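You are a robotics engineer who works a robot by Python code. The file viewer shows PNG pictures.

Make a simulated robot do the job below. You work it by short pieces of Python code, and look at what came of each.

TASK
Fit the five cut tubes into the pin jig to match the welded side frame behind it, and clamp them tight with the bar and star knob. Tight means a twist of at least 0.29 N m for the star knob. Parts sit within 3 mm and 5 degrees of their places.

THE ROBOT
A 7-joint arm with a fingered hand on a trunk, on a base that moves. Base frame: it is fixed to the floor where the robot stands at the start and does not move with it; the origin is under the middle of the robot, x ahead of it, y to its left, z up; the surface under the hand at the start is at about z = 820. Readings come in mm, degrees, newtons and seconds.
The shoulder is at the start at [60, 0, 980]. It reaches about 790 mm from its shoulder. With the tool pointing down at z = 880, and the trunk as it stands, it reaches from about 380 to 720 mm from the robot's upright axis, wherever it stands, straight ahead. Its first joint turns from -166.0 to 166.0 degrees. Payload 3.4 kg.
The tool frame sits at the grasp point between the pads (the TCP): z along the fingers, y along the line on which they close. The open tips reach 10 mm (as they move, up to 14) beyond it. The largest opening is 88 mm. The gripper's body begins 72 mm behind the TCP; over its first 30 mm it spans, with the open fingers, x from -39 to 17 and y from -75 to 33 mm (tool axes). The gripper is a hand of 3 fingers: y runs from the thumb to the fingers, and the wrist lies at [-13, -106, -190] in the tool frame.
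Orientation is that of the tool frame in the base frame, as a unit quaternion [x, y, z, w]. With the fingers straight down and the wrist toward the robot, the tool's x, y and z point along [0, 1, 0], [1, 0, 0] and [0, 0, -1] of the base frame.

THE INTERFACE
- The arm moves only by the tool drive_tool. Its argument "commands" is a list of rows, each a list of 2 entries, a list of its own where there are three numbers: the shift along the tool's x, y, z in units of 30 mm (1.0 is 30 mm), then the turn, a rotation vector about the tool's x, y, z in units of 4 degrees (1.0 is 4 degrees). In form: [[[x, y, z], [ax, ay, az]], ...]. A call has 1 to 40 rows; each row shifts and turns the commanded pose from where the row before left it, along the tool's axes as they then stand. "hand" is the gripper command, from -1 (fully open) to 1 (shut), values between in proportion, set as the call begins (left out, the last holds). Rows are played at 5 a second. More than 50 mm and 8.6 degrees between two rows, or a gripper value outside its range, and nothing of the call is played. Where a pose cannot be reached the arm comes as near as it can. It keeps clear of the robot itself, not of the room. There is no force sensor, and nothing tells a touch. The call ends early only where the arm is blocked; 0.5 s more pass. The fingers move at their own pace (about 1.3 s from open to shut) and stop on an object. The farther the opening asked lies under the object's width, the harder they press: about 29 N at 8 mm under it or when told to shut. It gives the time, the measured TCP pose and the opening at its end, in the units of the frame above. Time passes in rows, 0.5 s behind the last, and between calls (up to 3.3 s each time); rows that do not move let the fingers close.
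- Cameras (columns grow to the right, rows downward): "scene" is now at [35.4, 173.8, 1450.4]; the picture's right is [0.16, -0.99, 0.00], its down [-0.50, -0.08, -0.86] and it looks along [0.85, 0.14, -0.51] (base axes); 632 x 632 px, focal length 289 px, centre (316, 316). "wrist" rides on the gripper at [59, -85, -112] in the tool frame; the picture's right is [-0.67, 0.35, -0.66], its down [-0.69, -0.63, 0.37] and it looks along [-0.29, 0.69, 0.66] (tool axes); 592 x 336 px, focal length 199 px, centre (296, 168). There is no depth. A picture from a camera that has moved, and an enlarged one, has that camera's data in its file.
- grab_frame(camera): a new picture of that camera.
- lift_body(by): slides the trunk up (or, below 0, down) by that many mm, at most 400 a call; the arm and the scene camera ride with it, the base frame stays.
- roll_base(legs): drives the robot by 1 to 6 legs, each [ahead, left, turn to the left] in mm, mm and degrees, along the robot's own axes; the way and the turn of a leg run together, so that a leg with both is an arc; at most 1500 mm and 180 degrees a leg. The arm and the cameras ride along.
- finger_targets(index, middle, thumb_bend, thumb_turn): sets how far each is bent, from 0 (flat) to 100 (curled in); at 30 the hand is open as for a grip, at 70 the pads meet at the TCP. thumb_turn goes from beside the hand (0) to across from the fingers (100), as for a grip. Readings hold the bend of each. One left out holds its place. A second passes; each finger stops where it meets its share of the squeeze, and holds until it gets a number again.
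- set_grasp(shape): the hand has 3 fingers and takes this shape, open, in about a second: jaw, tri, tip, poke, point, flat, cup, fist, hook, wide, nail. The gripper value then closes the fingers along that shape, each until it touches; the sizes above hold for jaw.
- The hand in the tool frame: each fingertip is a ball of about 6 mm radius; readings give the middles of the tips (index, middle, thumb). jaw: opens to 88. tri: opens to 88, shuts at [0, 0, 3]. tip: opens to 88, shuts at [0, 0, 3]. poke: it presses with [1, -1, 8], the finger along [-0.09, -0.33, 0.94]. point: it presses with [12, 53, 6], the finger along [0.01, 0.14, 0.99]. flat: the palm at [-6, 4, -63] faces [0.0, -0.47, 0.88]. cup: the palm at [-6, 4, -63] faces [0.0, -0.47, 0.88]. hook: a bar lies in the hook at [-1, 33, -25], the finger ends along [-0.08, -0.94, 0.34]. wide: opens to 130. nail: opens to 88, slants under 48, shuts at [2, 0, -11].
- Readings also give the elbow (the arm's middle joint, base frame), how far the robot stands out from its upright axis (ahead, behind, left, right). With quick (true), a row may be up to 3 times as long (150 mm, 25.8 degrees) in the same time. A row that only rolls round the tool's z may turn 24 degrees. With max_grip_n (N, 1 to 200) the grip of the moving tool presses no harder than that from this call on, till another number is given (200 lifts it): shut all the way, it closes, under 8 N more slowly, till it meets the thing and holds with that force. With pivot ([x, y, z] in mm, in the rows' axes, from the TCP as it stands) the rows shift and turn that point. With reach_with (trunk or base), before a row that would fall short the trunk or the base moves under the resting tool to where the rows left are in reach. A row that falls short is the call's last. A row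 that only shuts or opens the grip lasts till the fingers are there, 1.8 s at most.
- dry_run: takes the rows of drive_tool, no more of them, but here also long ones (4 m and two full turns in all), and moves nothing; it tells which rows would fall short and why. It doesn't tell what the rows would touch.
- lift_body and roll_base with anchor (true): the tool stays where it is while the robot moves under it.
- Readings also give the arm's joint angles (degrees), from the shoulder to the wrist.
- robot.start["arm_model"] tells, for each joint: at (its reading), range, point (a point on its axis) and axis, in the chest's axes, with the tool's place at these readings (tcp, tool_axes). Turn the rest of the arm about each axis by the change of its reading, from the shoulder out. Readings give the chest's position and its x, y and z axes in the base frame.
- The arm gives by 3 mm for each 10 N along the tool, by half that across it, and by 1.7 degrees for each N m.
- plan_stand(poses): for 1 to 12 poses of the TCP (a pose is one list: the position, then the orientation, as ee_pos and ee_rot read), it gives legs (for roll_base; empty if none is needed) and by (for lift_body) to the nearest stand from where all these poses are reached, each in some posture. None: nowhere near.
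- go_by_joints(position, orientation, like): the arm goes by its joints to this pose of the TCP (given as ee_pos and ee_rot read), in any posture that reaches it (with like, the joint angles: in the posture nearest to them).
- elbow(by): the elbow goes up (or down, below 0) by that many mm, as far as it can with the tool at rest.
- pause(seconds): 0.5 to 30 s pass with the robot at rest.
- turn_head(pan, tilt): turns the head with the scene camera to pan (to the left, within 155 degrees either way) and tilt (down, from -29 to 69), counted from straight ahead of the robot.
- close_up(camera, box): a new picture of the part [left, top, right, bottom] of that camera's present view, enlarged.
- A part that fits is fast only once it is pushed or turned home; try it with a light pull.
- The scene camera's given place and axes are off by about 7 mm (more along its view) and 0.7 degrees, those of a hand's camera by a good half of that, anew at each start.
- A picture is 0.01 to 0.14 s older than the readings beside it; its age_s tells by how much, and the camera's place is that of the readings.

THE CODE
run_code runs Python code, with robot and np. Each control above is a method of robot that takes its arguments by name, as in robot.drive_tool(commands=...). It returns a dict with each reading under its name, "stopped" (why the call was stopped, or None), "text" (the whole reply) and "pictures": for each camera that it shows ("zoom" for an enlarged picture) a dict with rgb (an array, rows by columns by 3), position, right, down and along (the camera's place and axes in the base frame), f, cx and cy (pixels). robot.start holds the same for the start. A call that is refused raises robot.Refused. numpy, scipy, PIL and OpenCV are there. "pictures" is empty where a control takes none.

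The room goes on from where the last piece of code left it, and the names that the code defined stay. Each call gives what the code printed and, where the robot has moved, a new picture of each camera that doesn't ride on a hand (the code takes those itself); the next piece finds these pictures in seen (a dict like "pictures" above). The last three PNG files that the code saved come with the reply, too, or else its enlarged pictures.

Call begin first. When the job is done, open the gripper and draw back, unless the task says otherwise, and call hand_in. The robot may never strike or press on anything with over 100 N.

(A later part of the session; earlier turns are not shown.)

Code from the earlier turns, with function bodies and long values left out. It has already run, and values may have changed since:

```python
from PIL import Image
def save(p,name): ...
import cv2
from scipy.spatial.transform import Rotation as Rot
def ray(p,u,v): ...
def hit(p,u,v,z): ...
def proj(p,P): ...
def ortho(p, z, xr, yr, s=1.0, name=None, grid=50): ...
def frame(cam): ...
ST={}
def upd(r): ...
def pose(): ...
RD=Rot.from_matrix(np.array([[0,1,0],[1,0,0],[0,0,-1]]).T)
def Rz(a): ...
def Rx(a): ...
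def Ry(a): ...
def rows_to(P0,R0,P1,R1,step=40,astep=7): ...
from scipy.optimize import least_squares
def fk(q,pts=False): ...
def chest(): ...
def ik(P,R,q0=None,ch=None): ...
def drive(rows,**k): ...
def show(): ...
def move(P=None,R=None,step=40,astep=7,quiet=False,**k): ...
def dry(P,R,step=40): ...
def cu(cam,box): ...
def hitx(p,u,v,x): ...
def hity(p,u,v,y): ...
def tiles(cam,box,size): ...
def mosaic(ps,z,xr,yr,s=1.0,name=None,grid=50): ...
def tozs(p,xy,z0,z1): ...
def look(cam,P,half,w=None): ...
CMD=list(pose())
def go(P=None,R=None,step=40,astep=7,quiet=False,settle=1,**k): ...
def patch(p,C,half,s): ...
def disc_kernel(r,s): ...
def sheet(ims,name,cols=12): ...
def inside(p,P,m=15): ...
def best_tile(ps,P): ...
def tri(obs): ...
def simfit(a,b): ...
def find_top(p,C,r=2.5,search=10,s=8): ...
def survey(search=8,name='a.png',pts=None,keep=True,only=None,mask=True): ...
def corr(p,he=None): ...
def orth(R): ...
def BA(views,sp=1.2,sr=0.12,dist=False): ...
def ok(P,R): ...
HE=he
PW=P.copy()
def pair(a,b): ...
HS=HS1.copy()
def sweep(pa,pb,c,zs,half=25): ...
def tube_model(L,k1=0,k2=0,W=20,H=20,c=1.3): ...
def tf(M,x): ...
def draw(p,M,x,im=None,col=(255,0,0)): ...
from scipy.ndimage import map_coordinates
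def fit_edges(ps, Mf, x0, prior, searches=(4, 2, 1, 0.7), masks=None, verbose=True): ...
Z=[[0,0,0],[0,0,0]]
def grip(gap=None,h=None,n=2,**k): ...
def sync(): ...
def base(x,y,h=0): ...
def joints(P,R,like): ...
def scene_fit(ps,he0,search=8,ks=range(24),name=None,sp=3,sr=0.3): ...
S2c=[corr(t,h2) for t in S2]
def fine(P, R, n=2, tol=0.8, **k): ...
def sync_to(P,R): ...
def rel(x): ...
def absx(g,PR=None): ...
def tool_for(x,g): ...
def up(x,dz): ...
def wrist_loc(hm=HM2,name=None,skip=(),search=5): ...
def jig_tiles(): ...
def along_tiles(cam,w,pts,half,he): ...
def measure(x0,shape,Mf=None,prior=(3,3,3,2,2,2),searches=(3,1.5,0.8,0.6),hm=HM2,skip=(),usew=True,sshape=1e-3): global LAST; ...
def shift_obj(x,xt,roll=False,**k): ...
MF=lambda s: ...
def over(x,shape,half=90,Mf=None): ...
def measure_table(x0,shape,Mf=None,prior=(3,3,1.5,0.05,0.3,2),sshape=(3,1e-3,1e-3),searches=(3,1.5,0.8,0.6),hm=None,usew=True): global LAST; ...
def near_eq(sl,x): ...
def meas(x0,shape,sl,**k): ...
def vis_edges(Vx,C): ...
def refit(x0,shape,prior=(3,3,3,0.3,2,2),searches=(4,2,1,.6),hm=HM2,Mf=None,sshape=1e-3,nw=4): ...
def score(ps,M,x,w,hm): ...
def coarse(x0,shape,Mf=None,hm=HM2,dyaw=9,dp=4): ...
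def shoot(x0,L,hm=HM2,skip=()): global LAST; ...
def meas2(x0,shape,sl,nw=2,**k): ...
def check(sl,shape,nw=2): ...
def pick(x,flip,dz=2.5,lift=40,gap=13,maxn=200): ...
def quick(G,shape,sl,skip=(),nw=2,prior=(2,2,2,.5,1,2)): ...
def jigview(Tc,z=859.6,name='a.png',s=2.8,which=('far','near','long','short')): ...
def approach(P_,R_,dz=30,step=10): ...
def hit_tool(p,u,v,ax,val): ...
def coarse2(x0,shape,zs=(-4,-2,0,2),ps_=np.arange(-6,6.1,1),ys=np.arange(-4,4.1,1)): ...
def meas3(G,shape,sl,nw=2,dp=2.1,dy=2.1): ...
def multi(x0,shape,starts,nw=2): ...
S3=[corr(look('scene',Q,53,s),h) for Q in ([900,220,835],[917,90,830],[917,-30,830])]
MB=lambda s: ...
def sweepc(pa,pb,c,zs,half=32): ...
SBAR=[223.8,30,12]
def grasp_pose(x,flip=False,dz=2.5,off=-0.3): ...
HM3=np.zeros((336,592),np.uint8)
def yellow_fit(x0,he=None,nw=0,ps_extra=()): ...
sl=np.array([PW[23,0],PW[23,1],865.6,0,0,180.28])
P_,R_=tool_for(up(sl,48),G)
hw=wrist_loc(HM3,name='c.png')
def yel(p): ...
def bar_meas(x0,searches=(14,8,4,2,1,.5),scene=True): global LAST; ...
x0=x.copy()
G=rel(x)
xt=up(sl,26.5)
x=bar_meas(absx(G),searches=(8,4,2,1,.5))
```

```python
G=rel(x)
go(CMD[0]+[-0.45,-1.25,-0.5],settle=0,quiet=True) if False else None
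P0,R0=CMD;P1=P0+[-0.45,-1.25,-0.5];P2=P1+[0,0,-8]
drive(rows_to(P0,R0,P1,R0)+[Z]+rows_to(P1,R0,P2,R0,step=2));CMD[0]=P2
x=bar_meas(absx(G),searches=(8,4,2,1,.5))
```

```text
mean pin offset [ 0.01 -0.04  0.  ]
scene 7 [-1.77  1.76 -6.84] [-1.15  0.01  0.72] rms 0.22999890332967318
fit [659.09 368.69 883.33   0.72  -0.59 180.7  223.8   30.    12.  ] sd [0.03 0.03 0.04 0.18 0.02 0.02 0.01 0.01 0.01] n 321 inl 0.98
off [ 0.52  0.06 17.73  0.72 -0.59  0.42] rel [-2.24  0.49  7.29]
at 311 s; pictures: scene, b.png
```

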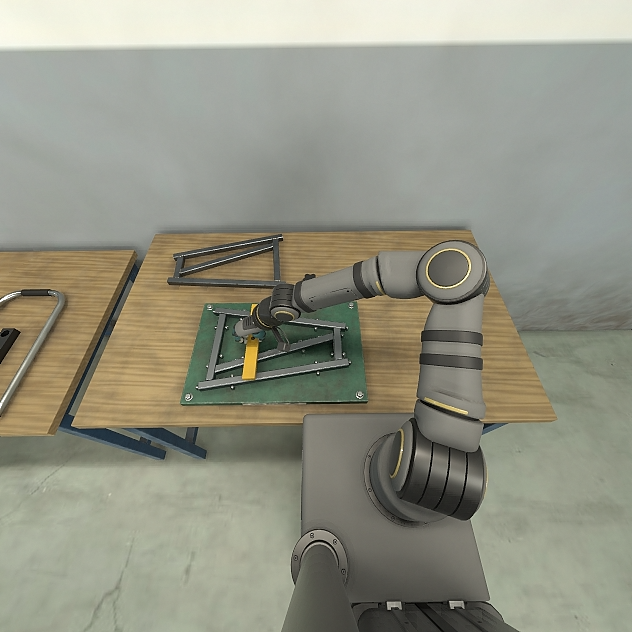

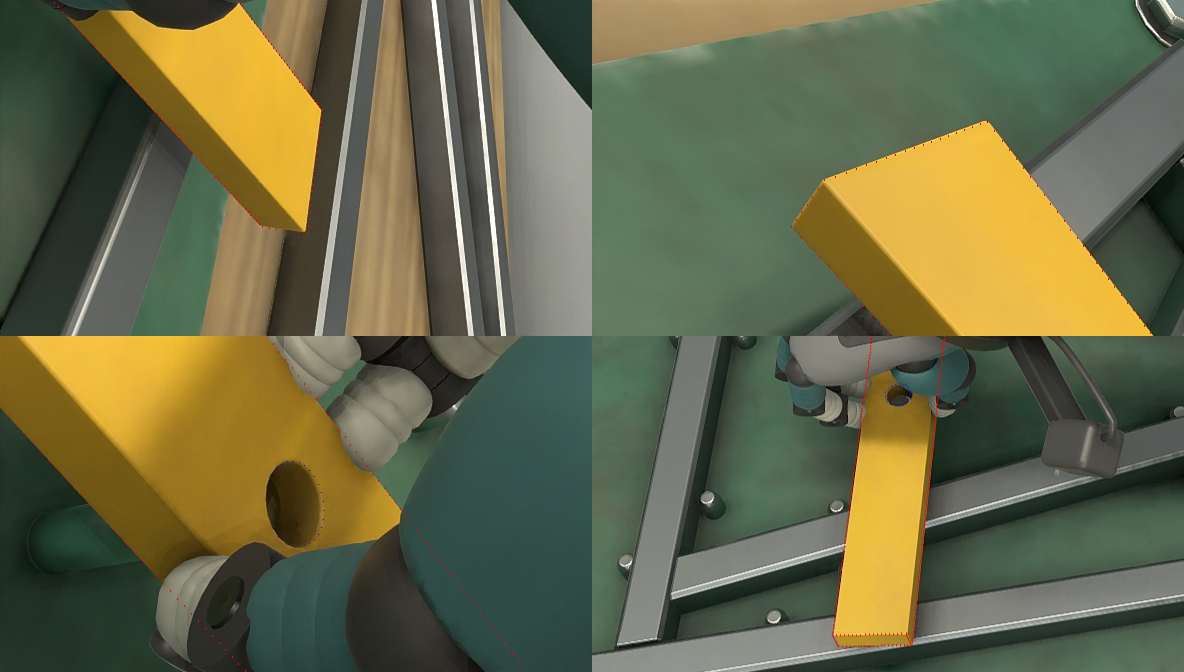

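```python
G=rel(x)
shift_obj(x,up(sl,-0.8),step=2.5)
x=bar_meas(absx(G),searches=(8,4,2,1,.5))
```

```text
t 313 cmd [656.49 368.22 870.36] yaw 90.1 err [-0.09 -0.42  1.04] [-0.23  0.12  0.23] gap 23.2 q [13.5, 57.9, 58.2, 112.3, -79.5, 13.8, -0.5]
wrist [9, 10] shift [ 0.65 -0.39 -0.44] [-0.03 -0.03 -0.01] rms 0.02
mean pin offset [0.02 0.17 0.  ]
scene 4 [-2.19  1.73 -6.65] [-1.16  0.05  0.73] rms 0.19097114211448463
fit [658.84 369.6  865.34   1.45  -0.18 180.24 223.8   30.    12.  ] sd [0.03 0.03 0.04 0.18 0.02 0.02 0.01 0.01 0.01] n 341 inl 0.99
off [ 0.28  0.96 -0.26  1.45 -0.18 -0.04] rel [-1.25  1.76  6.42]
at 313 s; pictures: scene, b.png
```

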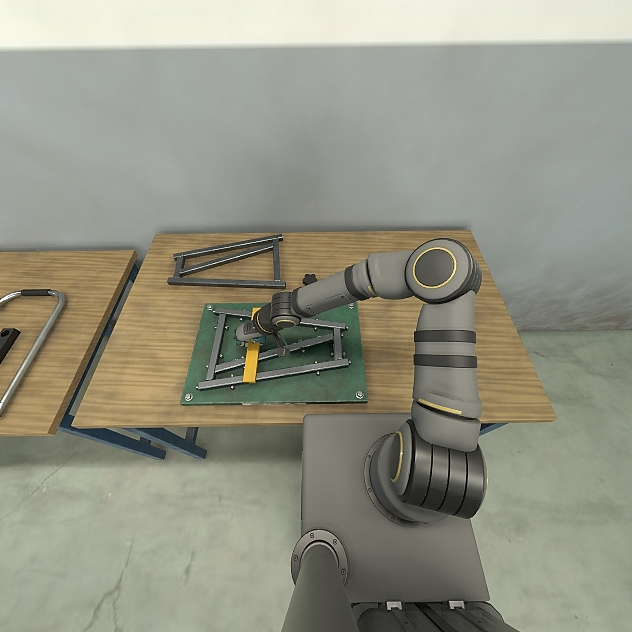

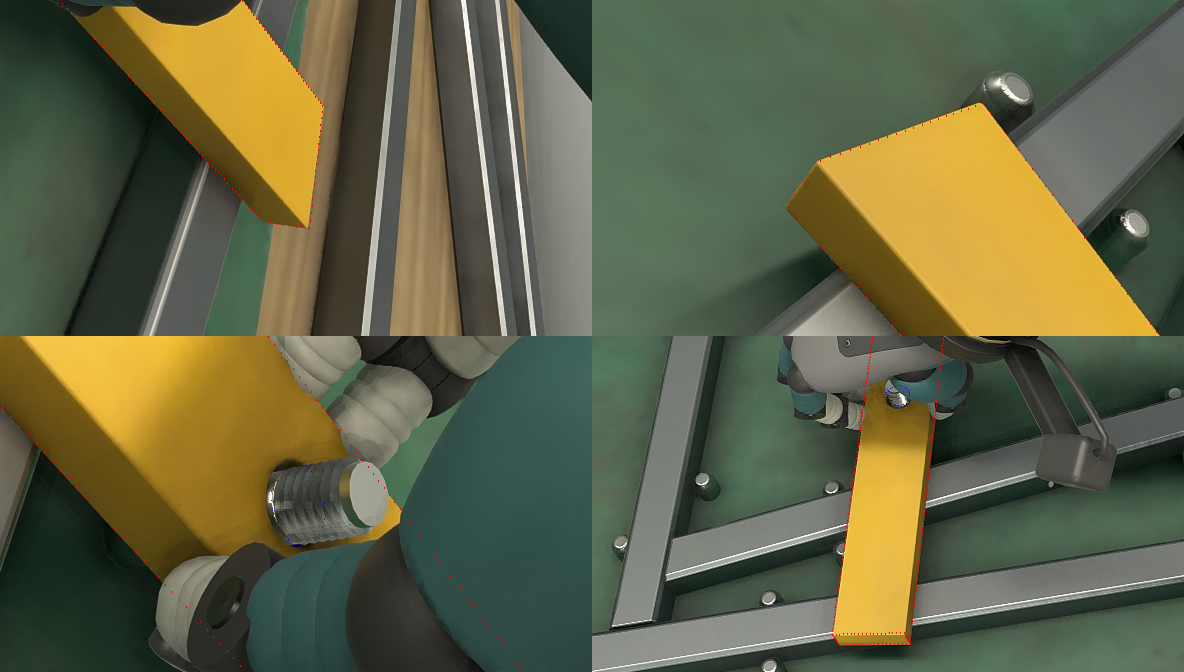

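```python
grip(44,n=4)
go(CMD[0]+[0,0,50],step=10)
x=bar_meas(sl,searches=(4,2,1,.5))
go([760,260,960],Rz(20)*RD)
go([800,200,880],Rz(15)*RD,step=25)
w=corr(frame('wrist'));save(w,'a.png');zk1=corr(look('wrist',[900,220,835],55,w));save(zk1,'c.png')
```

```text
gap 44.3 tips [[6.0, 27.0, 3.6], [-8.5, 27.5, 2.8], [-0.1, -29.0, 3.0]] [51.0, 50.0, 51.0, 100.0]
t 316 cmd [656.49 368.22 920.36] yaw 90.1 err [ 0.51 -0.32  2.04] [-0.22  0.01  0.11] gap 44.3 q [20.3, 56.4, 68.9, 113.5, -69.8, 21.8, -9.1]
wrist [4, 5, 7, 9, 10, 23] shift [-0.52  0.11  0.39] [ 0.01  0.04 -0.06] rms 0.12
mean pin offset [0.03 0.1  0.  ]
scene 7 [-2.07  1.77 -6.92] [-1.16  0.04  0.75] rms 0.1592842119168996
fit [658.88 369.43 865.24   2.31  -0.17 180.24 223.8   29.99  11.99] sd [0.02 0.03 0.05 0.28 0.03 0.02 0.01 0.01 0.01] n 356 inl 0.95
off [ 0.32  0.8  -0.36  2.31 -0.17 -0.04] rel [ 9.19  1.31 56.45]
t 319 cmd [760. 260. 960.] yaw 20.0 err [-0.7  2.1  1.9] [-0.06  0.32  0.11] gap 44.3 q [6.3, 27.4, 38.2, 112.2, -69.3, 19.5, 65.1]
t 321 cmd [800. 200. 880.] yaw 15.0 err [-1.5  2.4 -2.9] [ 0.05  0.25 -0.14] gap 44.3 q [1.1, 39.3, 22.0, 108.8, -107.3, 12.4, 100.7]
at 321 s; pictures: scene, b.png, a.png, c.png
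```

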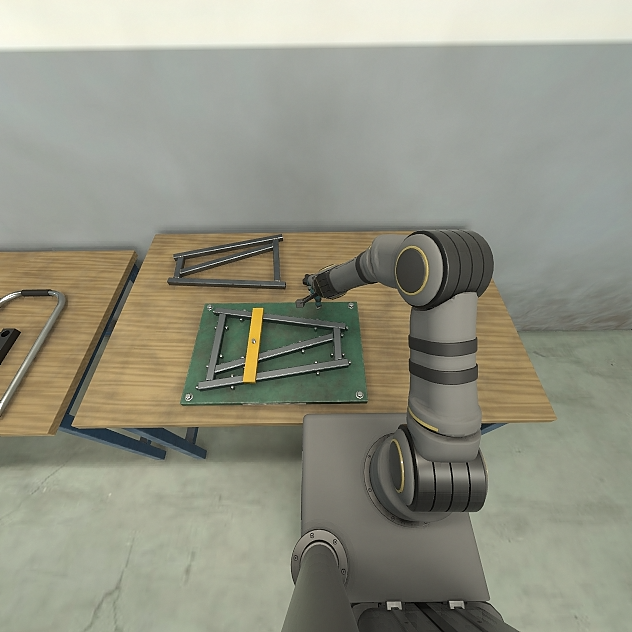

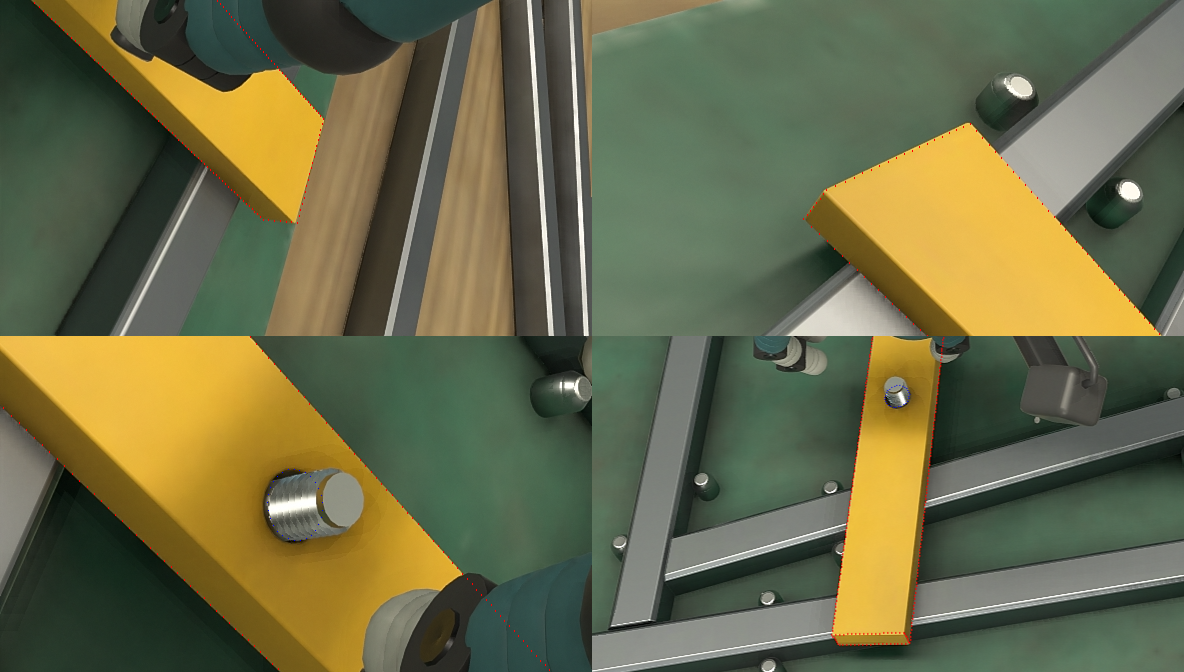

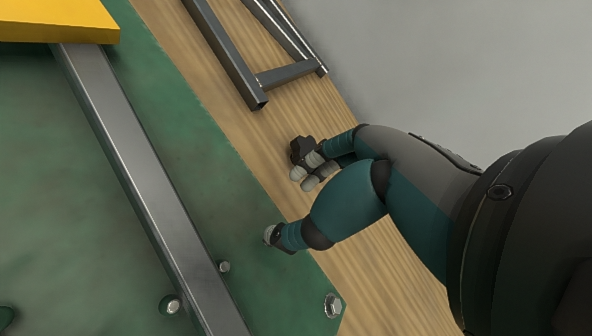

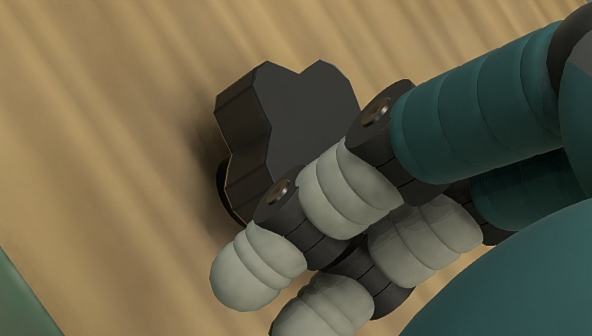

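```python
go([860,60,900],Rz(45)*RD,step=25)
go([880,50,850],Rz(50)*RD,step=15)
w=corr(frame('wrist'));zk1=corr(look('wrist',[900,220,835],50,w))
# knob model
def star_poly(Ro=25,Rv=17.5):
    pts=[]
    for k in range(5):
        for a,r_ in((-36,Rv),(-12,Ro*0.94),(0,Ro),(12,Ro*0.94)): pts.append((r_*np.cos(np.radians(72*k+a)),r_*np.sin(np.radians(72*k+a))))
    return np.array(pts)
s=corr(frame('scene'),HS);zk2=corr(look('scene',[900,220,835],53,s),HS)
im=patch(zk2,[900,220,847.3],32,12);Image.fromarray(im).save('a.png')
Image.fromarray(cv2.resize(np.asarray(zk1['rgb']),None,fx=2,fy=2,interpolation=cv2.INTER_CUBIC)).save('c.png')
```

```text
t 322 cmd [860.  60. 900.] yaw 45.0 err [-2.6 -2.6  1.9] [ 0.15  0.06 -0.03] gap 44.3 q [7.3, 46.0, -1.6, 86.2, -124.6, -37.3, 84.7]
t 324 cmd [880.  50. 850.] yaw 50.0 err [-1.2  0.2  0.6] [0.05 0.47 0.01] gap 44.3 q [8.2, 59.1, -1.9, 72.7, -125.4, -41.3, 81.2]
at 324 s; pictures: scene, a.png, c.png
```

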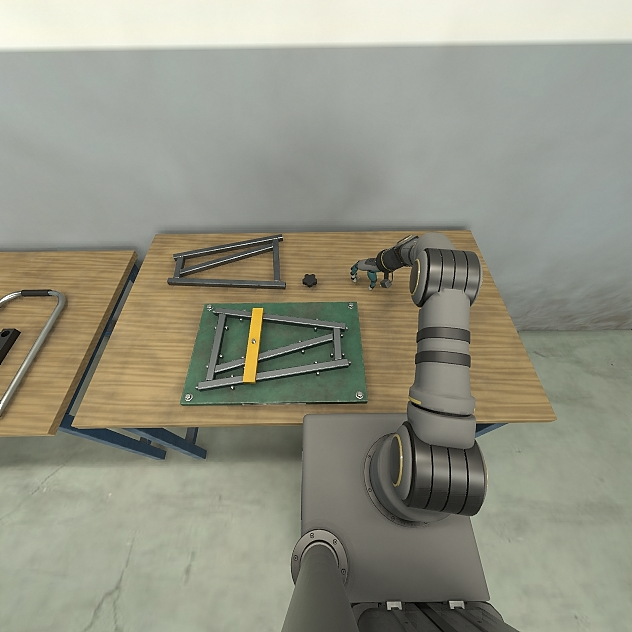

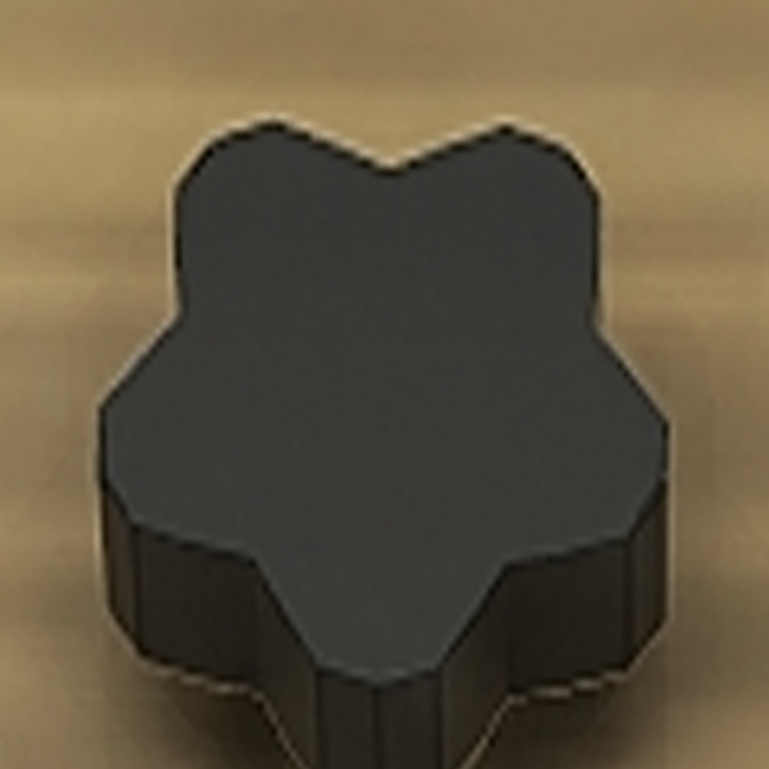

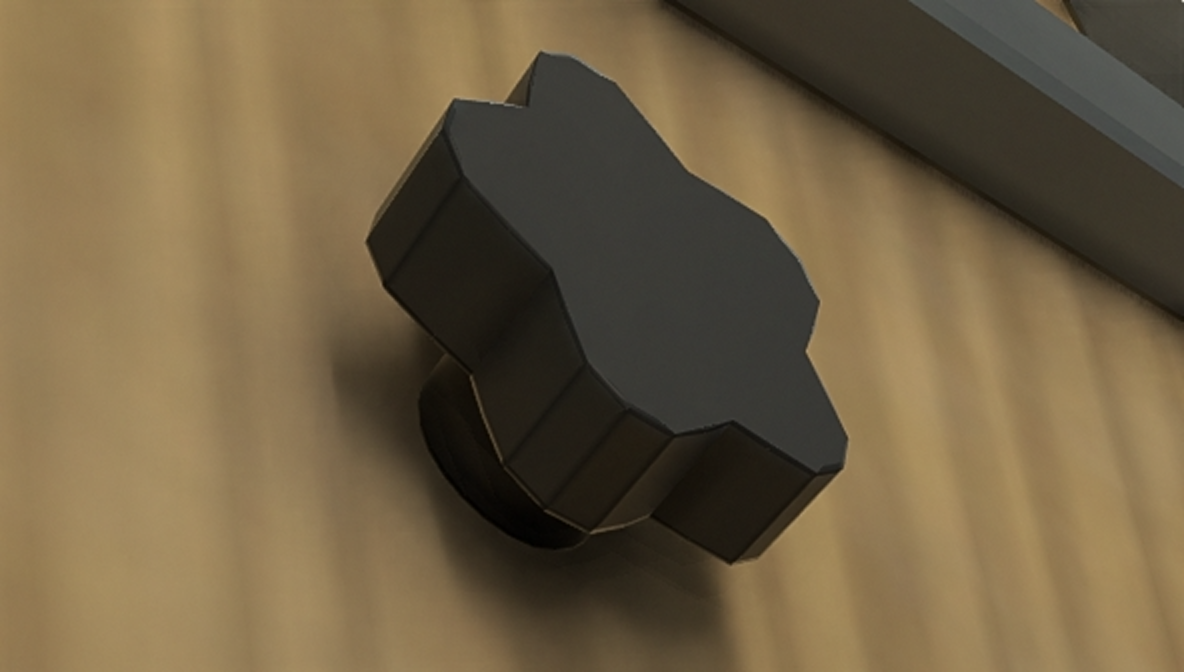

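```python
def star_poly(Ro=25,Rs=24.2,Rv=18):
    return np.array([(r_*np.cos(np.radians(72*k+a)),r_*np.sin(np.radians(72*k+a))) for k in range(5) for a,r_ in((-36,Rv),(-12,Rs),(0,Ro),(12,Rs))])
KH,KT,KR=28,13,12.5
def knob_parts(kt=None,kr=None):
    sp=star_poly();a=np.linspace(0,2*np.pi,24,endpoint=False);kt=kt or KT;kr=kr or KR;hb=kr*np.c_[np.cos(a),np.sin(a)]
    return [(sp,0,-kt),(hb,-kt,-KH)]     # origin at top centre
def knob_sil(p,x,parts):
    h,wd=p['rgb'].shape[:2];m=np.zeros((h,wd),np.uint8);ed=[]
    for poly,z1,z0 in parts:
        A=np.c_[poly,np.full(len(poly),z1)];B=np.c_[poly,np.full(len(poly),z0)]
        a,b=proj(p,tf(A,x))-.5,proj(p,tf(B,x))-.5
        for q in [a,b]+[np.array([a[i-1],a[i],b[i],b[i-1]]) for i in range(len(a))]: cv2.fillPoly(m,[np.round(q*16).astype(np.int32)],1,shift=4)
        for i in range(len(a)): ed+=[(A[i-1],A[i]),(B[i-1],B[i]),(A[i],B[i])]
    Q=[];Tn=[]
    for A,B in ed:
        ln=np.linalg.norm(A-B);n=max(1,int(ln/1.0));t=(np.arange(n)+.5)/n;Q.append(A+(B-A)*t[:,None]);Tn.append(np.tile((B-A)/ln,(n,1)))
    Q=np.vstack(Q);Tn=np.vstack(Tn);U=proj(p,tf(Q,x));d=proj(p,tf(Q+Tn*.3,x))-U;d/=np.linalg.norm(d,axis=1)[:,None];N=np.c_[-d[:,1],d[:,0]]
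    k=(U[:,0]>6)&(U[:,0]<wd-6)&(U[:,1]>6)&(U[:,1]<h-6);Q,U,N=Q[k],U[k],N[k]
    def at(V): I=V.astype(int);return m[I[:,1],I[:,0]]
    a,b=at(U+2*N),at(U-2*N);k=a!=b;N=np.where((a>b)[:,None],-N,N)
    return Q[k],U[k],N[k]
def knob_fit(ps,x0,prior=(3,3,3,3,3,6),searches=(4,2,1,.6),parts=None,star_only=False,verbose=True):
    parts=parts or knob_parts();x=np.array(x0,float);x0=x.copy();prior=np.array(prior,float)
    ims=[cv2.GaussianBlur(np.asarray(p['rgb']).astype(np.float32),(0,0),0.7) for p in ps]
    for S in searches:
        obs=[]
        for p,im in zip(ps,ims):
            Q,U,N=knob_sil(p,x,parts)
            if star_only: k=Q[:,2]>-KT-.1;Q,U,N=Q[k],U[k],N[k]
            if not len(Q): continue
            sc=p['f']/((x[:3]-p['position'])@p['along']);o=np.linspace(-S,S,41);Gp=U[:,None]+N[:,None]*(o*sc)[None,:,None]
            def smp(G): return np.stack([map_coordinates(im[...,c],[G[...,1]-.5,G[...,0]-.5],order=1,mode='nearest') for c in range(3)],-1)
            g=(smp(Gp+N[:,None])-smp(Gp-N[:,None])).max(2);inn=smp(Gp-N[:,None]*4);out=smp(Gp+N[:,None]*4)
            good=(inn.max(2)<100)&(inn.max(2)-inn.min(2)<38)&((out.max(2)-out.min(2))>0.25*out.max(2))&(out[...,1]>out[...,2]+8)
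            g=g*good*(1-.3*abs(o/S));j=g.argmax(1);gm=g[np.arange(len(j)),j];k=(gm>12)&(j>0)&(j<40)
            if k.any(): obs.append((p,Q[k],Gp[np.arange(len(j)),j][k],N[k],sc,np.minimum(gm[k]/30,1)))
        def res(x): return np.concatenate([((proj(p,tf(Q,x))-Gp)*N).sum(1)/sc*wt/max(.2,S/5) for p,Q,Gp,N,sc,wt in obs])
        for it in range(4):
            r0=res(x);wt=1/np.sqrt(1+r0**2);s=least_squares(lambda y:np.r_[res(y)*wt,(y-x0)/prior],x,x_scale=np.minimum(prior,1),max_nfev=8);x=s.x
    r0=res(x)
    if verbose: print('knob',x,'sd',np.sqrt(np.diag(np.linalg.inv(s.jac.T@s.jac))),'n',[len(o[1]) for o in obs],'inl %.2f'%(abs(r0)<1.5).mean())
    return x
def kdraw(p,x,parts=None):
    im=np.ascontiguousarray(p['rgb']).astype(np.uint8).copy();Q,U,N=knob_sil(p,x,parts or knob_parts())
    for u,v in U: im[int(v),int(u)]=(255,0,0);im[int(v),int(u)+1]=(255,0,0)
    sp=star_poly()
    for u,v in proj(p,tf(np.c_[sp,np.zeros(20)],x)): cv2.circle(im,(int(u),int(v)),1,(0,255,255),-1)
    return im
for kt in (12,13,14):
    xk=knob_fit([zk1,zk2,best_tile(S2c,[900,220,845]),S3[0]],[899.8,219.8,847.3,0,0,34.3],prior=(3,3,3,.01,.01,5),parts=knob_parts(kt),star_only=True)
Image.fromarray(cv2.resize(kdraw(zk1,xk),None,fx=2,fy=2)).save('a.png')
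# stand search
S_=PW[23]
for cz in (900,980,1050,1116):
  for r_ in (450,500,550):
    ch=(np.array([S_[0]-r_,S_[1],cz]),np.eye(3));out=[]
    for sg in (1,-1):
        q=np.array([0,30,0,100,0,30,0.])
        for a in range(0,131,18):
            q,e=ik([S_[0],S_[1],900],Rz(sg*a)*RD,q,ch)
            if e>1: break
            out.append((sg*a,int(q[5])))
    print(cz,r_,sorted(out))
```

```text
knob [901.09 220.04 845.78  -0.    -0.    34.82] sd [0.04 0.01 0.04 0.01 0.01 0.05] n [95, 210, 218, 200] inl 0.83
knob [901.42 220.05 845.58   0.    -0.    34.8 ] sd [0.03 0.01 0.03 0.01 0.01 0.05] n [149, 226, 234, 216] inl 0.87
knob [901.38 220.04 845.71   0.    -0.    34.76] sd [0.03 0.01 0.03 0.01 0.01 0.06] n [108, 171, 162, 167] inl 0.89
900 450 [(-126, 107), (-108, 98), (-90, 87), (-72, 74), (-54, 60), (-36, 47), (-18, 36), (0, 33), (0, 33), (18, 38), (36, 49), (54, 62), (72, 76), (90, 87), (108, 98), (126, 107)]
900 500 [(-126, 110), (-108, 99), (-90, 87), (-72, 74), (-54, 61), (-36, 48), (-18, 37), (0, 33), (0, 33), (18, 39), (36, 50), (54, 63), (72, 76), (90, 88), (108, 100), (126, 113)]
900 550 [(-108, 104), (-90, 89), (-72, 75), (-54, 61), (-36, 48), (-18, 38), (0, 35), (0, 35), (18, 40), (36, 50), (54, 63), (72, 77), (90, 92), (108, 114)]
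980 450 [(-126, 94), (-108, 86), (-90, 76), (-72, 64), (-54, 50), (-36, 36), (-18, 23), (0, 17), (0, 17), (18, 25), (36, 39), (54, 52), (72, 65), (90, 76), (108, 86), (126, 94)]
980 500 [(-126, 97), (-108, 86), (-90, 75), (-72, 62), (-54, 49), (-36, 36), (-18, 24), (0, 18), (0, 18), (18, 25), (36, 38), (54, 51), (72, 63), (90, 75), (108, 87), (126, 99)]
980 550 [(-126, 107), (-108, 91), (-90, 76), (-72, 61), (-54, 48), (-36, 35), (-18, 25), (0, 21), (0, 21), (18, 26), (36, 37), (54, 50), (72, 64), (90, 79), (108, 95)]
1050 450 [(-126, 86), (-108, 73), (-90, 59), (-72, 44), (-54, 29), (-36, 15), (-18, 5), (0, 2), (0, 2), (18, 7), (36, 17), (54, 30), (72, 45), (90, 59), (108, 72), (126, 84)]
1050 500 [(-126, 89), (-108, 75), (-90, 61), (-72, 45), (-54, 31), (-36, 18), (-18, 8), (0, 5), (0, 5), (18, 10), (36, 20), (54, 34), (72, 48), (90, 63), (108, 77), (126, 91)]
1050 550 [(-126, 98), (-108, 82), (-90, 66), (-72, 50), (-54, 35), (-36, 22), (-18, 12), (0, 10), (0, 10), (18, 14), (36, 25), (54, 38), (72, 54), (90, 70), (108, 86), (126, 104)]
1116 450 [(-126, 83), (-108, 70), (-90, 56), (-72, 40), (-54, 23), (-36, 5), (-18, -8), (0, -10), (0, -10), (18, -5), (36, 9), (54, 26), (72, 42), (90, 57), (108, 71), (126, 83)]
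1116 500 [(-126, 86), (-108, 72), (-90, 57), (-72, 41), (-54, 24), (-36, 9), (-18, -2), (0, -5), (0, -5), (18, 0), (36, 12), (54, 28), (72, 44), (90, 60), (108, 74), (126, 87)]
1116 550 [(-126, 94), (-108, 78), (-90, 62), (-72, 45), (-54, 28), (-36, 14), (-18, 3), (0, 0), (0, 0), (18, 5), (36, 17), (54, 32), (72, 49), (90, 65), (108, 82), (126, 99)]
at 324 s; pictures: a.png
```

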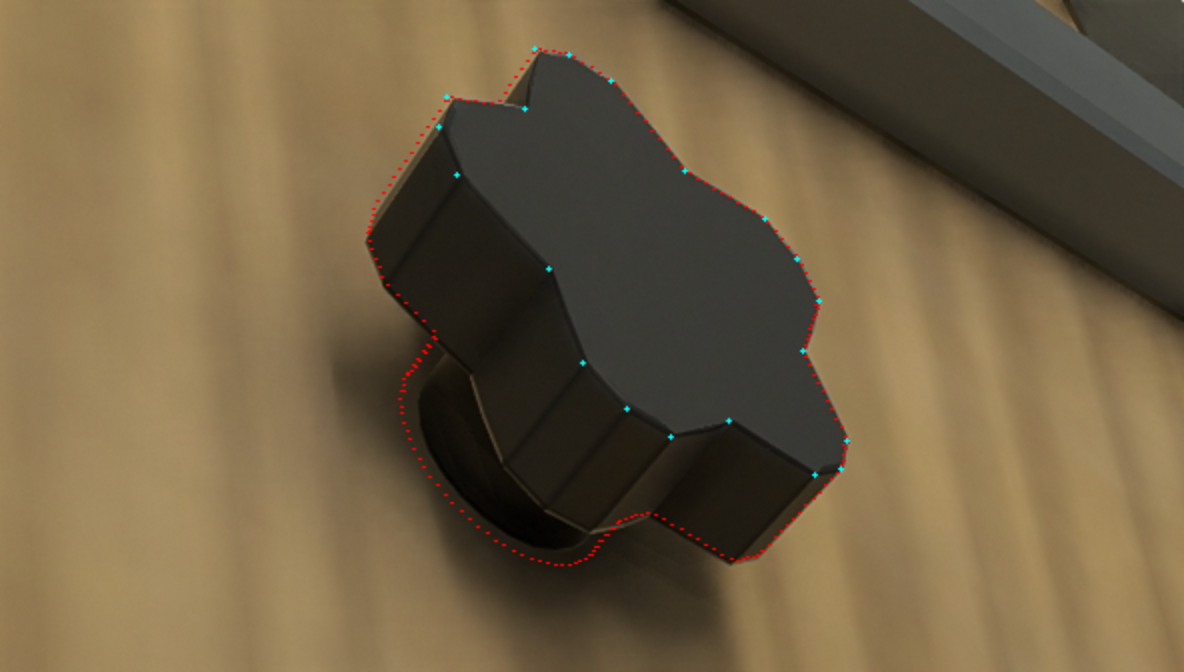

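```python
KH,KT,KR=26,14,12
_sp=star_poly
star_poly=lambda: _sp(24.8,24.0,17.9)
xk=knob_fit([zk1,zk2,best_tile(S2c,[900,220,845]),S3[0]],xk,prior=(3,3,3,.01,.01,5))
KOFF=np.array([-1.0,-2.4,-4.0])   # knob top centre in the tool frame
def ktool(x,yaw=None):
    R=Rz(x[5] if yaw is None else yaw)*RD;return np.array(x[:3])-R.apply(KOFF),R
go([880,80,920],Rz(35)*RD,step=25,quiet=True)
grip(62,n=3)
P_,R_=ktool(xk);print(P_,ok(P_,R_))
go(P_+[0,0,70],R_);go(P_+[0,0,24],R_,step=15)
def kshot(x,he=None,scene=True,hs=None):
    he=HE if he is None else he;hs=HS if hs is None else hs
    w=corr(frame('wrist'),he);ps=[corr(look('wrist',x[:3]+[0,0,-8],80,w),he)]
    if scene: s=corr(frame('scene'),hs);ps.append(corr(look('scene',x[:3]+[0,0,-8],53,s),hs))
    return ps
def kshow(ps,x,name='b.png'):
    ims=[kdraw(ps[0],x)]
    if len(ps)>1: ims.append(cv2.resize(cv2.getRectSubPix(kdraw(ps[1],x),(296,168),tuple(proj(ps[1],x[:3]+[0,0,-8]))),(592,336),interpolation=cv2.INTER_CUBIC))
    Image.fromarray(np.hstack(ims)).save(name)
ps=kshot(xk);x=knob_fit(ps[:1],xk,prior=(3,3,.5,.01,.01,3));kshow(ps,x)
```

```text
knob [901.53 220.06 845.87   0.     0.    34.7 ] sd [0.02 0.01 0.03 0.01 0.01 0.05] n [158, 239, 232, 245] inl 0.91
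gap 63.5 tips [[5.1, 37.4, 3.3], [-9.5, 37.6, 3.5], [0.9, -37.4, 3.5]] [42.0, 42.0, 41.0, 99.0]
[902.93 222.25 841.87] True
t 328 cmd [902.93 222.25 911.87] yaw 34.7 err [-0.73 -1.05 -0.77] [-0.2   0.11 -0.14] gap 63.5 q [-21.0, 53.3, -13.4, 72.0, -129.0, -27.9, 121.7]
t 329 cmd [902.93 222.25 865.87] yaw 34.7 err [0.37 2.55 0.63] [-0.1   0.05 -0.14] gap 63.5 q [-17.7, 58.9, -7.9, 70.4, -128.2, -23.0, 117.7]
knob [900.91 220.9  846.7    0.     0.    34.78] sd [0.13 0.04 0.17 0.01 0.01 0.13] n [128] inl 1.00
at 329 s; pictures: scene, b.png
```

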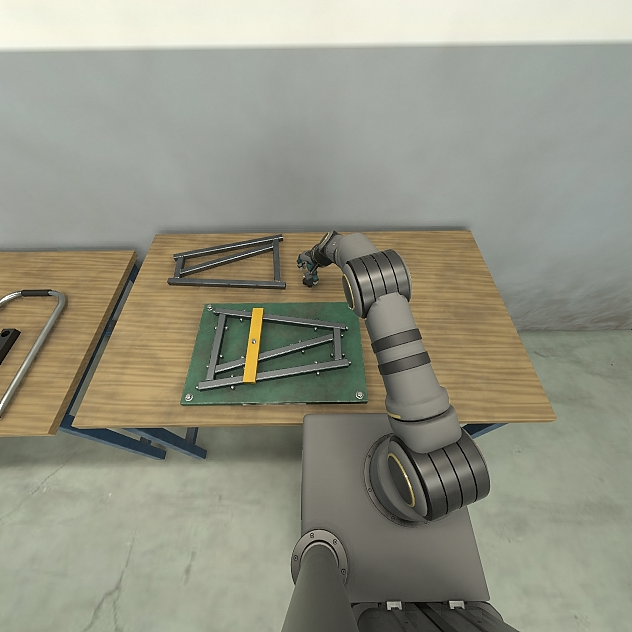

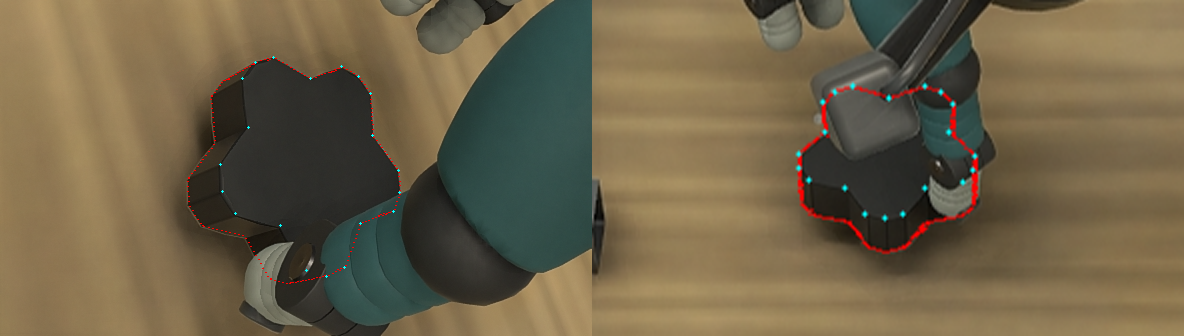

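```python
P_,R_=ktool(x,x[5]-1.5);Pm,Rm=pose();go(CMD[0]+(P_-Pm),R_*Rm.inv()*CMD[1],step=8)
ps=kshot(x,scene=False);x=knob_fit(ps,x,prior=(3,3,1,.01,.01,3));print('rel',rel(x)[0])
grip(33,n=6)
ps=kshot(x,scene=False);x=knob_fit(ps,x,prior=(3,3,1,2,2,5));G=rel(x);print('rel',G[0])
go(CMD[0]+[0,0,50],step=8)
x=absx(G);ps=kshot(x);x=knob_fit(ps,x,prior=(3,3,2,3,3,5));G=rel(x);print('rel',G[0],ST['fingertips']);kshow(ps,x)
```

```text
t 330 cmd [902.   220.5  842.07] yaw 33.4 err [-2.1   0.8   0.93] [ 0.26 -0.01  0.12] gap 63.5 q [-15.9, 61.4, -5.5, 70.6, -125.8, -20.1, 114.4]
knob [901.34 221.41 847.03   0.     0.    34.98] sd [0.14 0.04 0.17 0.01 0.01 0.14] n [116] inl 0.98
rel [-0.69  1.28 -4.02]
gap 35.9 tips [[5.7, 22.0, 3.8], [-8.7, 24.0, 3.0], [0.0, -28.1, 2.1]] [55.0, 54.0, 54.0, 100.0]
knob [901.68 220.23 847.4    0.15   0.78  37.23] sd [0.27 0.08 0.37 0.38 0.48 0.32] n [79] inl 0.99
rel [-2.07  0.88 -4.51]
t 334 cmd [902.   220.5  892.07] yaw 33.4 err [-0.1  -0.4  -0.57] [0.41 0.04 0.27] gap 36.8 q [-19.3, 55.1, -11.0, 72.6, -127.3, -25.1, 119.4]
knob [898.31 217.57 900.54  -0.76  -1.16  37.29] sd [0.27 0.04 0.3  0.22 0.31 0.22] n [47, 119] inl 0.89
rel [-0.05 -4.34 -9.07] [[4.6, 22.5, 2.3], [-8.7, 24.0, 3.0], [0.2, -28.4, 2.6]]
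at 334 s; pictures: scene, b.png
```

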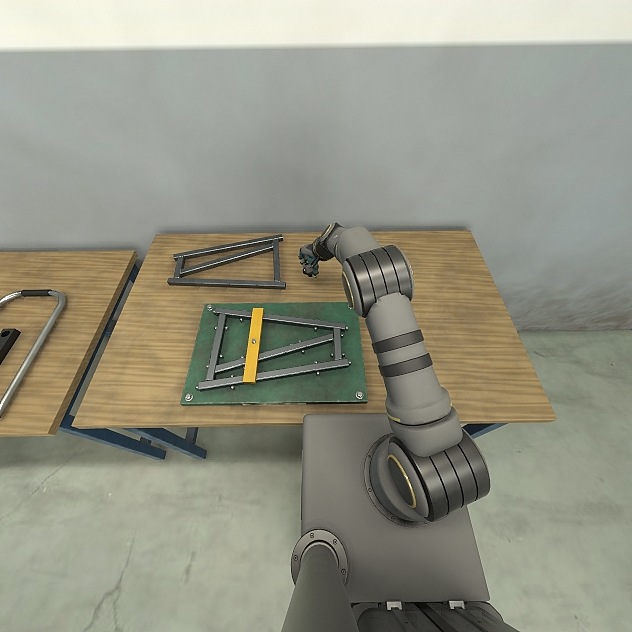

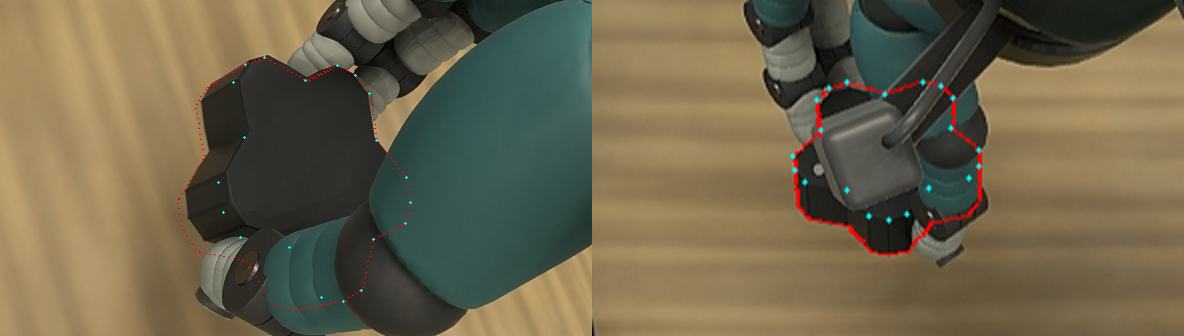

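```python
def topface_obs(p,im,x,S):
    sp=star_poly();A=np.c_[sp,np.zeros(20)];Q=[];Tn=[]
    for i in range(20):
        a,b=A[i-1],A[i];ln=np.linalg.norm(a-b);n=int(ln/0.8);t=(np.arange(n)+.5)/n;Q.append(a+(b-a)*t[:,None]);Tn.append(np.tile((b-a)/ln,(n,1)))
    Q=np.vstack(Q);Tn=np.vstack(Tn);No=np.c_[Tn[:,1],-Tn[:,0],0*Tn[:,0]]
    U=proj(p,tf(Q,x));d=proj(p,tf(Q+Tn*.3,x))-U;d/=np.linalg.norm(d,axis=1)[:,None];N=np.c_[-d[:,1],d[:,0]]
    N*=np.sign(((proj(p,tf(Q+No*.3,x))-U)*N).sum(1))[:,None]
    return Q,U,N
def knob_top_fit(p,x0,prior=(4,4,4,10,10,10),verbose=True,extra=None):
    # region based: flood the uniform top face, fit its border
    im=cv2.GaussianBlur(np.asarray(p['rgb']).astype(np.float32),(0,0),1.0);x=np.array(x0,float);x0=x.copy();prior=np.array(prior,float)
    u,v=proj(p,x[:3]).astype(int);c=np.median(im[v-8:v+8,u-25:u-5].reshape(-1,3),0)
    br=im.mean(2);m=((abs(br-c.mean())<13)&(abs((im[...,0]-im[...,2])-(c[0]-c[2]))<5.5)&(abs((im[...,0]-im[...,1])-(c[0]-c[1]))<6)).astype(np.uint8)
    m=cv2.morphologyEx(m,cv2.MORPH_OPEN,np.ones((3,3),np.uint8));nl,lab=cv2.connectedComponents(m);m=(lab==np.bincount(lab[v-8:v+8,u-25:u-5].ravel())[0:].argmax()).astype(np.uint8)
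    return m,im
w=corr(frame('wrist'));zk=corr(look('wrist',x[:3]+[0,0,-8],62,w))
f=np.asarray(zk['rgb']).astype(np.float32);e=np.clip(255*(f/255)**0.55*1.25-20,0,255).astype(np.uint8)
Image.fromarray(cv2.resize(e,None,fx=2,fy=2,interpolation=cv2.INTER_CUBIC)).save('a.png')
```

```text
at 334 s; pictures: a.png
```

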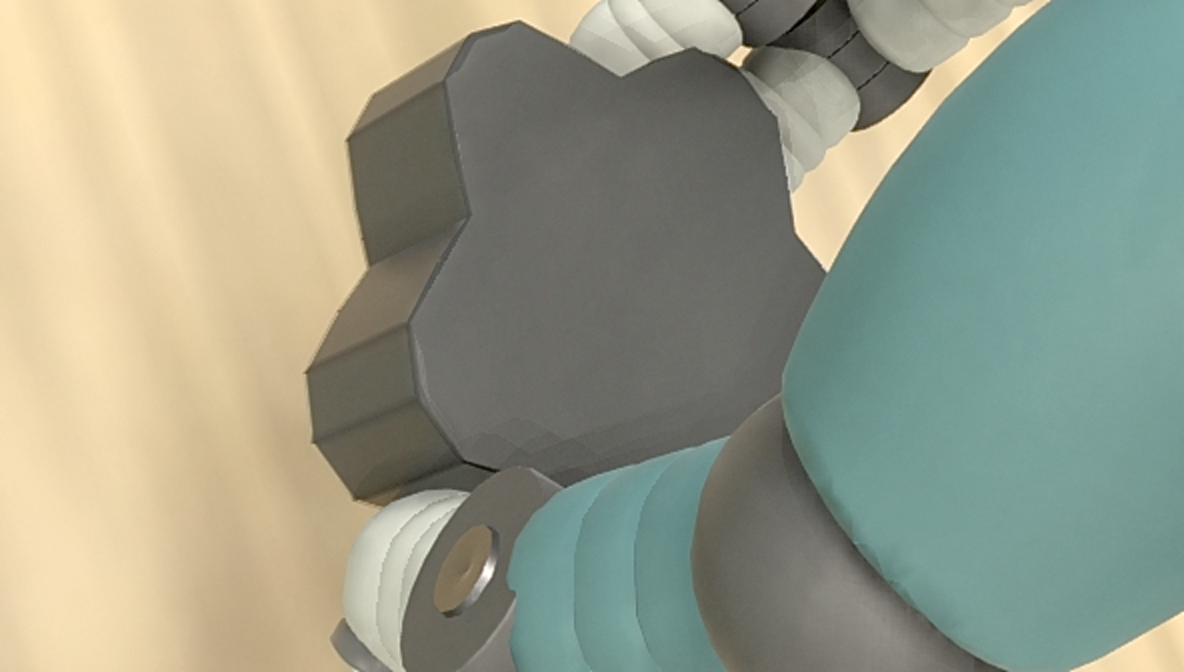

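```python
def kpt(a,z=0):
    m=(a+36)%72-36;r_={0:24.8,12:24.0,36:17.9}[abs(m)];return [r_*np.cos(np.radians(a)),r_*np.sin(np.radians(a)),z]
def kpnp(p,obs,x0,sc=2):
    Q=np.array([kpt(a,z) for a,z,u,v in obs]);U=np.array([(u,v) for a,z,u,v in obs])/sc
    s=least_squares(lambda y:(proj(p,tf(Q,y))-U).ravel(),x0,loss='soft_l1');print('pnp',s.x,'rms px',np.sqrt((s.fun**2).mean()));return s.x
x=kpnp(zk,[(0,0,740,68),(12,0,693,48),(-12,0,777,112),(36,0,620,76),(-36,0,795,233),(60,0,519,21),(72,0,473,35),(84,0,444,81),(108,0,469,216),(132,0,408,323),(144,0,416,397),(156,0,462,461),
 (84,-14,348,140),(72,-14,374,94),(108,-14,369,266),(132,-14,305,373),(144,-14,314,442),(156,-14,355,500)],x)
G=rel(x);print(G[0],(G[1]).as_matrix()[:,2])
```

```text
pnp [903.21 218.73 896.49  -0.59  -0.24  36.9 ] rms px 0.9814190781769416
[-1.83  0.36 -5.  ] [ 0.02  0.   -1.  ]
at 334 s; pictures: none, as the robot has not moved
```

```python
go([800,130,1000],Rz(40)*RD,step=25)
go([760,90,1130],Rz(40)*RD,step=25)
base(175,320)
print(ST['chest position'])
r=upd(robot.lift_body(by=-150));sync();show();print(r['stopped'],ST['chest position'])
STUDP=PW[23].copy()
def ktool2(xyz,yaw,g):
    # pose of the tool that stands the knob upright at xyz (top centre) with the hand at about this yaw
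    R=Rz(yaw)*RD;ax=R.apply(g[1].as_matrix()[:,2]);v=np.cross(ax,[0,0,1]);R=Rot.from_rotvec(v)*R
    return np.array(xyz)-R.apply(g[0]),R
P_,R_=ktool2(STUDP+[0,0,KH+40],72,G);print(P_,ok(P_,R_));go(P_,R_,step=20,astep=5)
upd(robot.turn_head(pan=-10,tilt=50))
```

```text
t 337 cmd [ 800.  130. 1000.] yaw 40.0 err [-0.1  1.1 -0.4] [0.  0.  0.1] gap 36.8 q [-8.8, 21.3, -8.4, 105.7, -129.3, -32.9, 103.2]
t 338 cmd [ 760.   90. 1130.] yaw 40.0 err [ 1.2 -1.1  0.1] [-0.06  0.15 -0.05] gap 36.7 q [-9.9, 3.7, -15.5, 102.9, -145.4, -51.1, 118.2]
t 340.4 P [ 664.3  360.9 1129.2] rel [ 0.1   0.05 39.95] gap 36.7 q [-9.8, 3.7, -15.5, 102.9, -145.3, -51.2, 118.1] base [172.7, 310.4, 0.3]
[173.7, 313.2, 1116.6]
t 342.8 P [663.8 360.8 980.9] rel [ 0.21  0.1  40.1 ] gap 36.7 q [-10.7, 3.8, -16.3, 102.8, -145.2, -51.2, 118.0] base [172.8, 310.2, 0.4]
None [174.4, 313.4, 968.4]
[656.63 368.89 944.59] True
t 346 cmd [656.63 368.89 944.59] yaw 72.0 err [-0.23  2.21  0.51] [-0.18 -0.03  0.06] gap 36.7 q [-5.4, 16.2, -14.4, 94.2, -136.4, -69.9, 84.8]
at 347 s; pictures: scene
```

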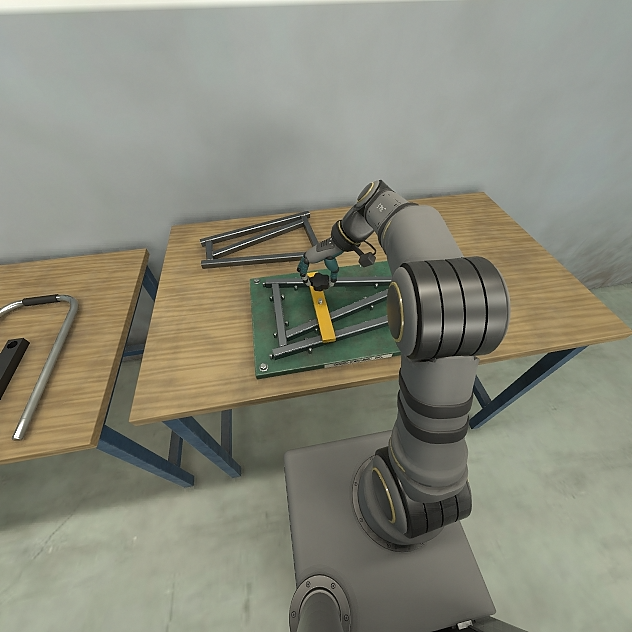

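```python
go([640,330,1090],Rz(20)*RD,step=25)
q,e=ik([640,330,1080],Rz(30)*RD,[0,0,0,90,20,60,-40]);print(q,e)
joints([640,330,1080],Rz(30)*RD,q)
print(ST['fingertips'])
for yw in (100,72,0,-72,-100):
    P_,R_=ktool2(STUDP+[0,0,KH],yw,G);print(yw,ik(P_,R_))
```

```text
t 349 cmd [ 640.  330. 1090.] yaw 20.0 err [1.3 1.2 0.5] [ 0.    0.   -0.05] gap 36.4 q [-8.7, -6.8, -13.1, 93.7, -164.9, -59.5, 151.6]
[  3.61  -4.58  -4.72  93.73  24.37  62.48 -44.04] 0.0004082302982687414
Traceback (most recent call last):
  File "code97", line 4, in <module>
    joints([640,330,1080],Rz(30)*RD,q)
    ~~~~~~^^^^^^^^^^^^^^^^^^^^^^^^^^^^
  File "code25", line 9, in joints
    r=upd(robot.go_by_joints(position=[float(v) for v in P],orientation=R.as_quat().tolist(),like=[float(v) for v in like]));CMD[0]=np.array(P,float);CMD[1]=R;show()
          ~~~~~~~~~~~~~~~~~~^^^^^^^^^^^^^^^^^^^^^^^^^^^^^^^^^^^^^^^^^^^^^^^^^^^^^^^^^^^^^^^^^^^^^^^^^^^^^^^^^^^^^^^^^^^^^^^
Refused: it found no way there; nothing moved
at 349 s; pictures: scene
```

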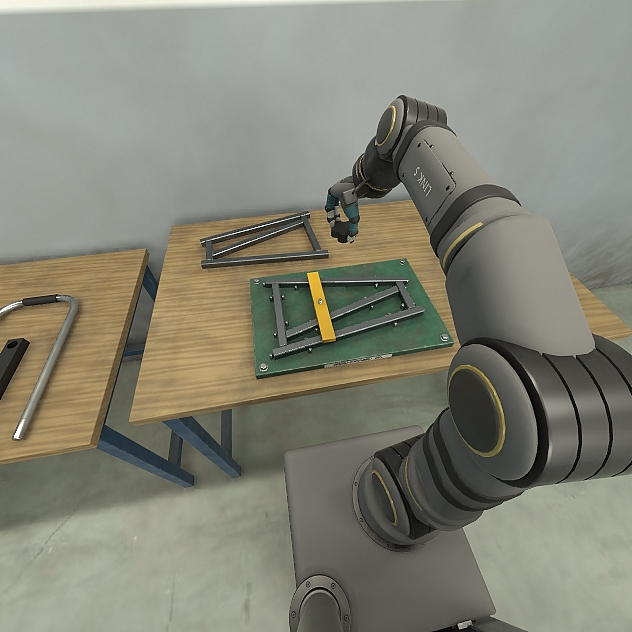

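```python
def fkw(q):
    c,A=chest();p,r=fk(q);return c+A@p,Rot.from_matrix(A@r)
go([640,330,1050],Rz(45)*RD,step=25)
q=np.array(ST['joint angles']);print(q)
qa=q.copy();qa[5]=-14;qa[1]+=8;Pa,Ra=fkw(qa);print(Pa,(Ra*RD.inv()).as_euler('xyz',degrees=True),ok(Pa,Ra))
go(Pa,Ra,step=25,astep=5)
q=np.array(ST['joint angles']);qb=q.copy();qb[4]+=180;qb[5]*=-1;qb[6]-=180
qb,e=ik(Pa,Ra,qb);print(qb,e)
joints(Pa,Ra,qb)
```

```text
t 350 cmd [ 640.  330. 1050.] yaw 45.0 err [-1.3  1.2  0.5] [ 0.17 -0.19 -0.28] gap 36.5 q [-7.4, -0.6, -18.7, 94.9, -147.0, -66.5, 115.9]
[  -7.4   -0.6  -18.7   94.9 -147.   -66.5  115.9]
[ 789.81  234.86 1075.94] [-30.8  -22.46  22.88] True
t 353 cmd [ 789.81  234.86 1075.94] yaw 22.9 err [-1.01  0.14  0.46] [-0.16 -0.06 -0.25] gap 36.0 q [-7.5, 7.1, -18.5, 95.2, -148.7, -13.6, 117.4]
[ -6.77   7.35 -18.02  94.92  32.68  13.97 -63.87] 0.0003721688022660314
Traceback (most recent call last):
  File "code98", line 10, in <module>
    joints(Pa,Ra,qb)
    ~~~~~~^^^^^^^^^^
  File "code25", line 9, in joints
    r=upd(robot.go_by_joints(position=[float(v) for v in P],orientation=R.as_quat().tolist(),like=[float(v) for v in like]));CMD[0]=np.array(P,float);CMD[1]=R;show()
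          ~~~~~~~~~~~~~~~~~~^^^^^^^^^^^^^^^^^^^^^^^^^^^^^^^^^^^^^^^^^^^^^^^^^^^^^^^^^^^^^^^^^^^^^^^^^^^^^^^^^^^^^^^^^^^^^^^
Refused: it found no way there; nothing moved
at 353 s; pictures: scene
```

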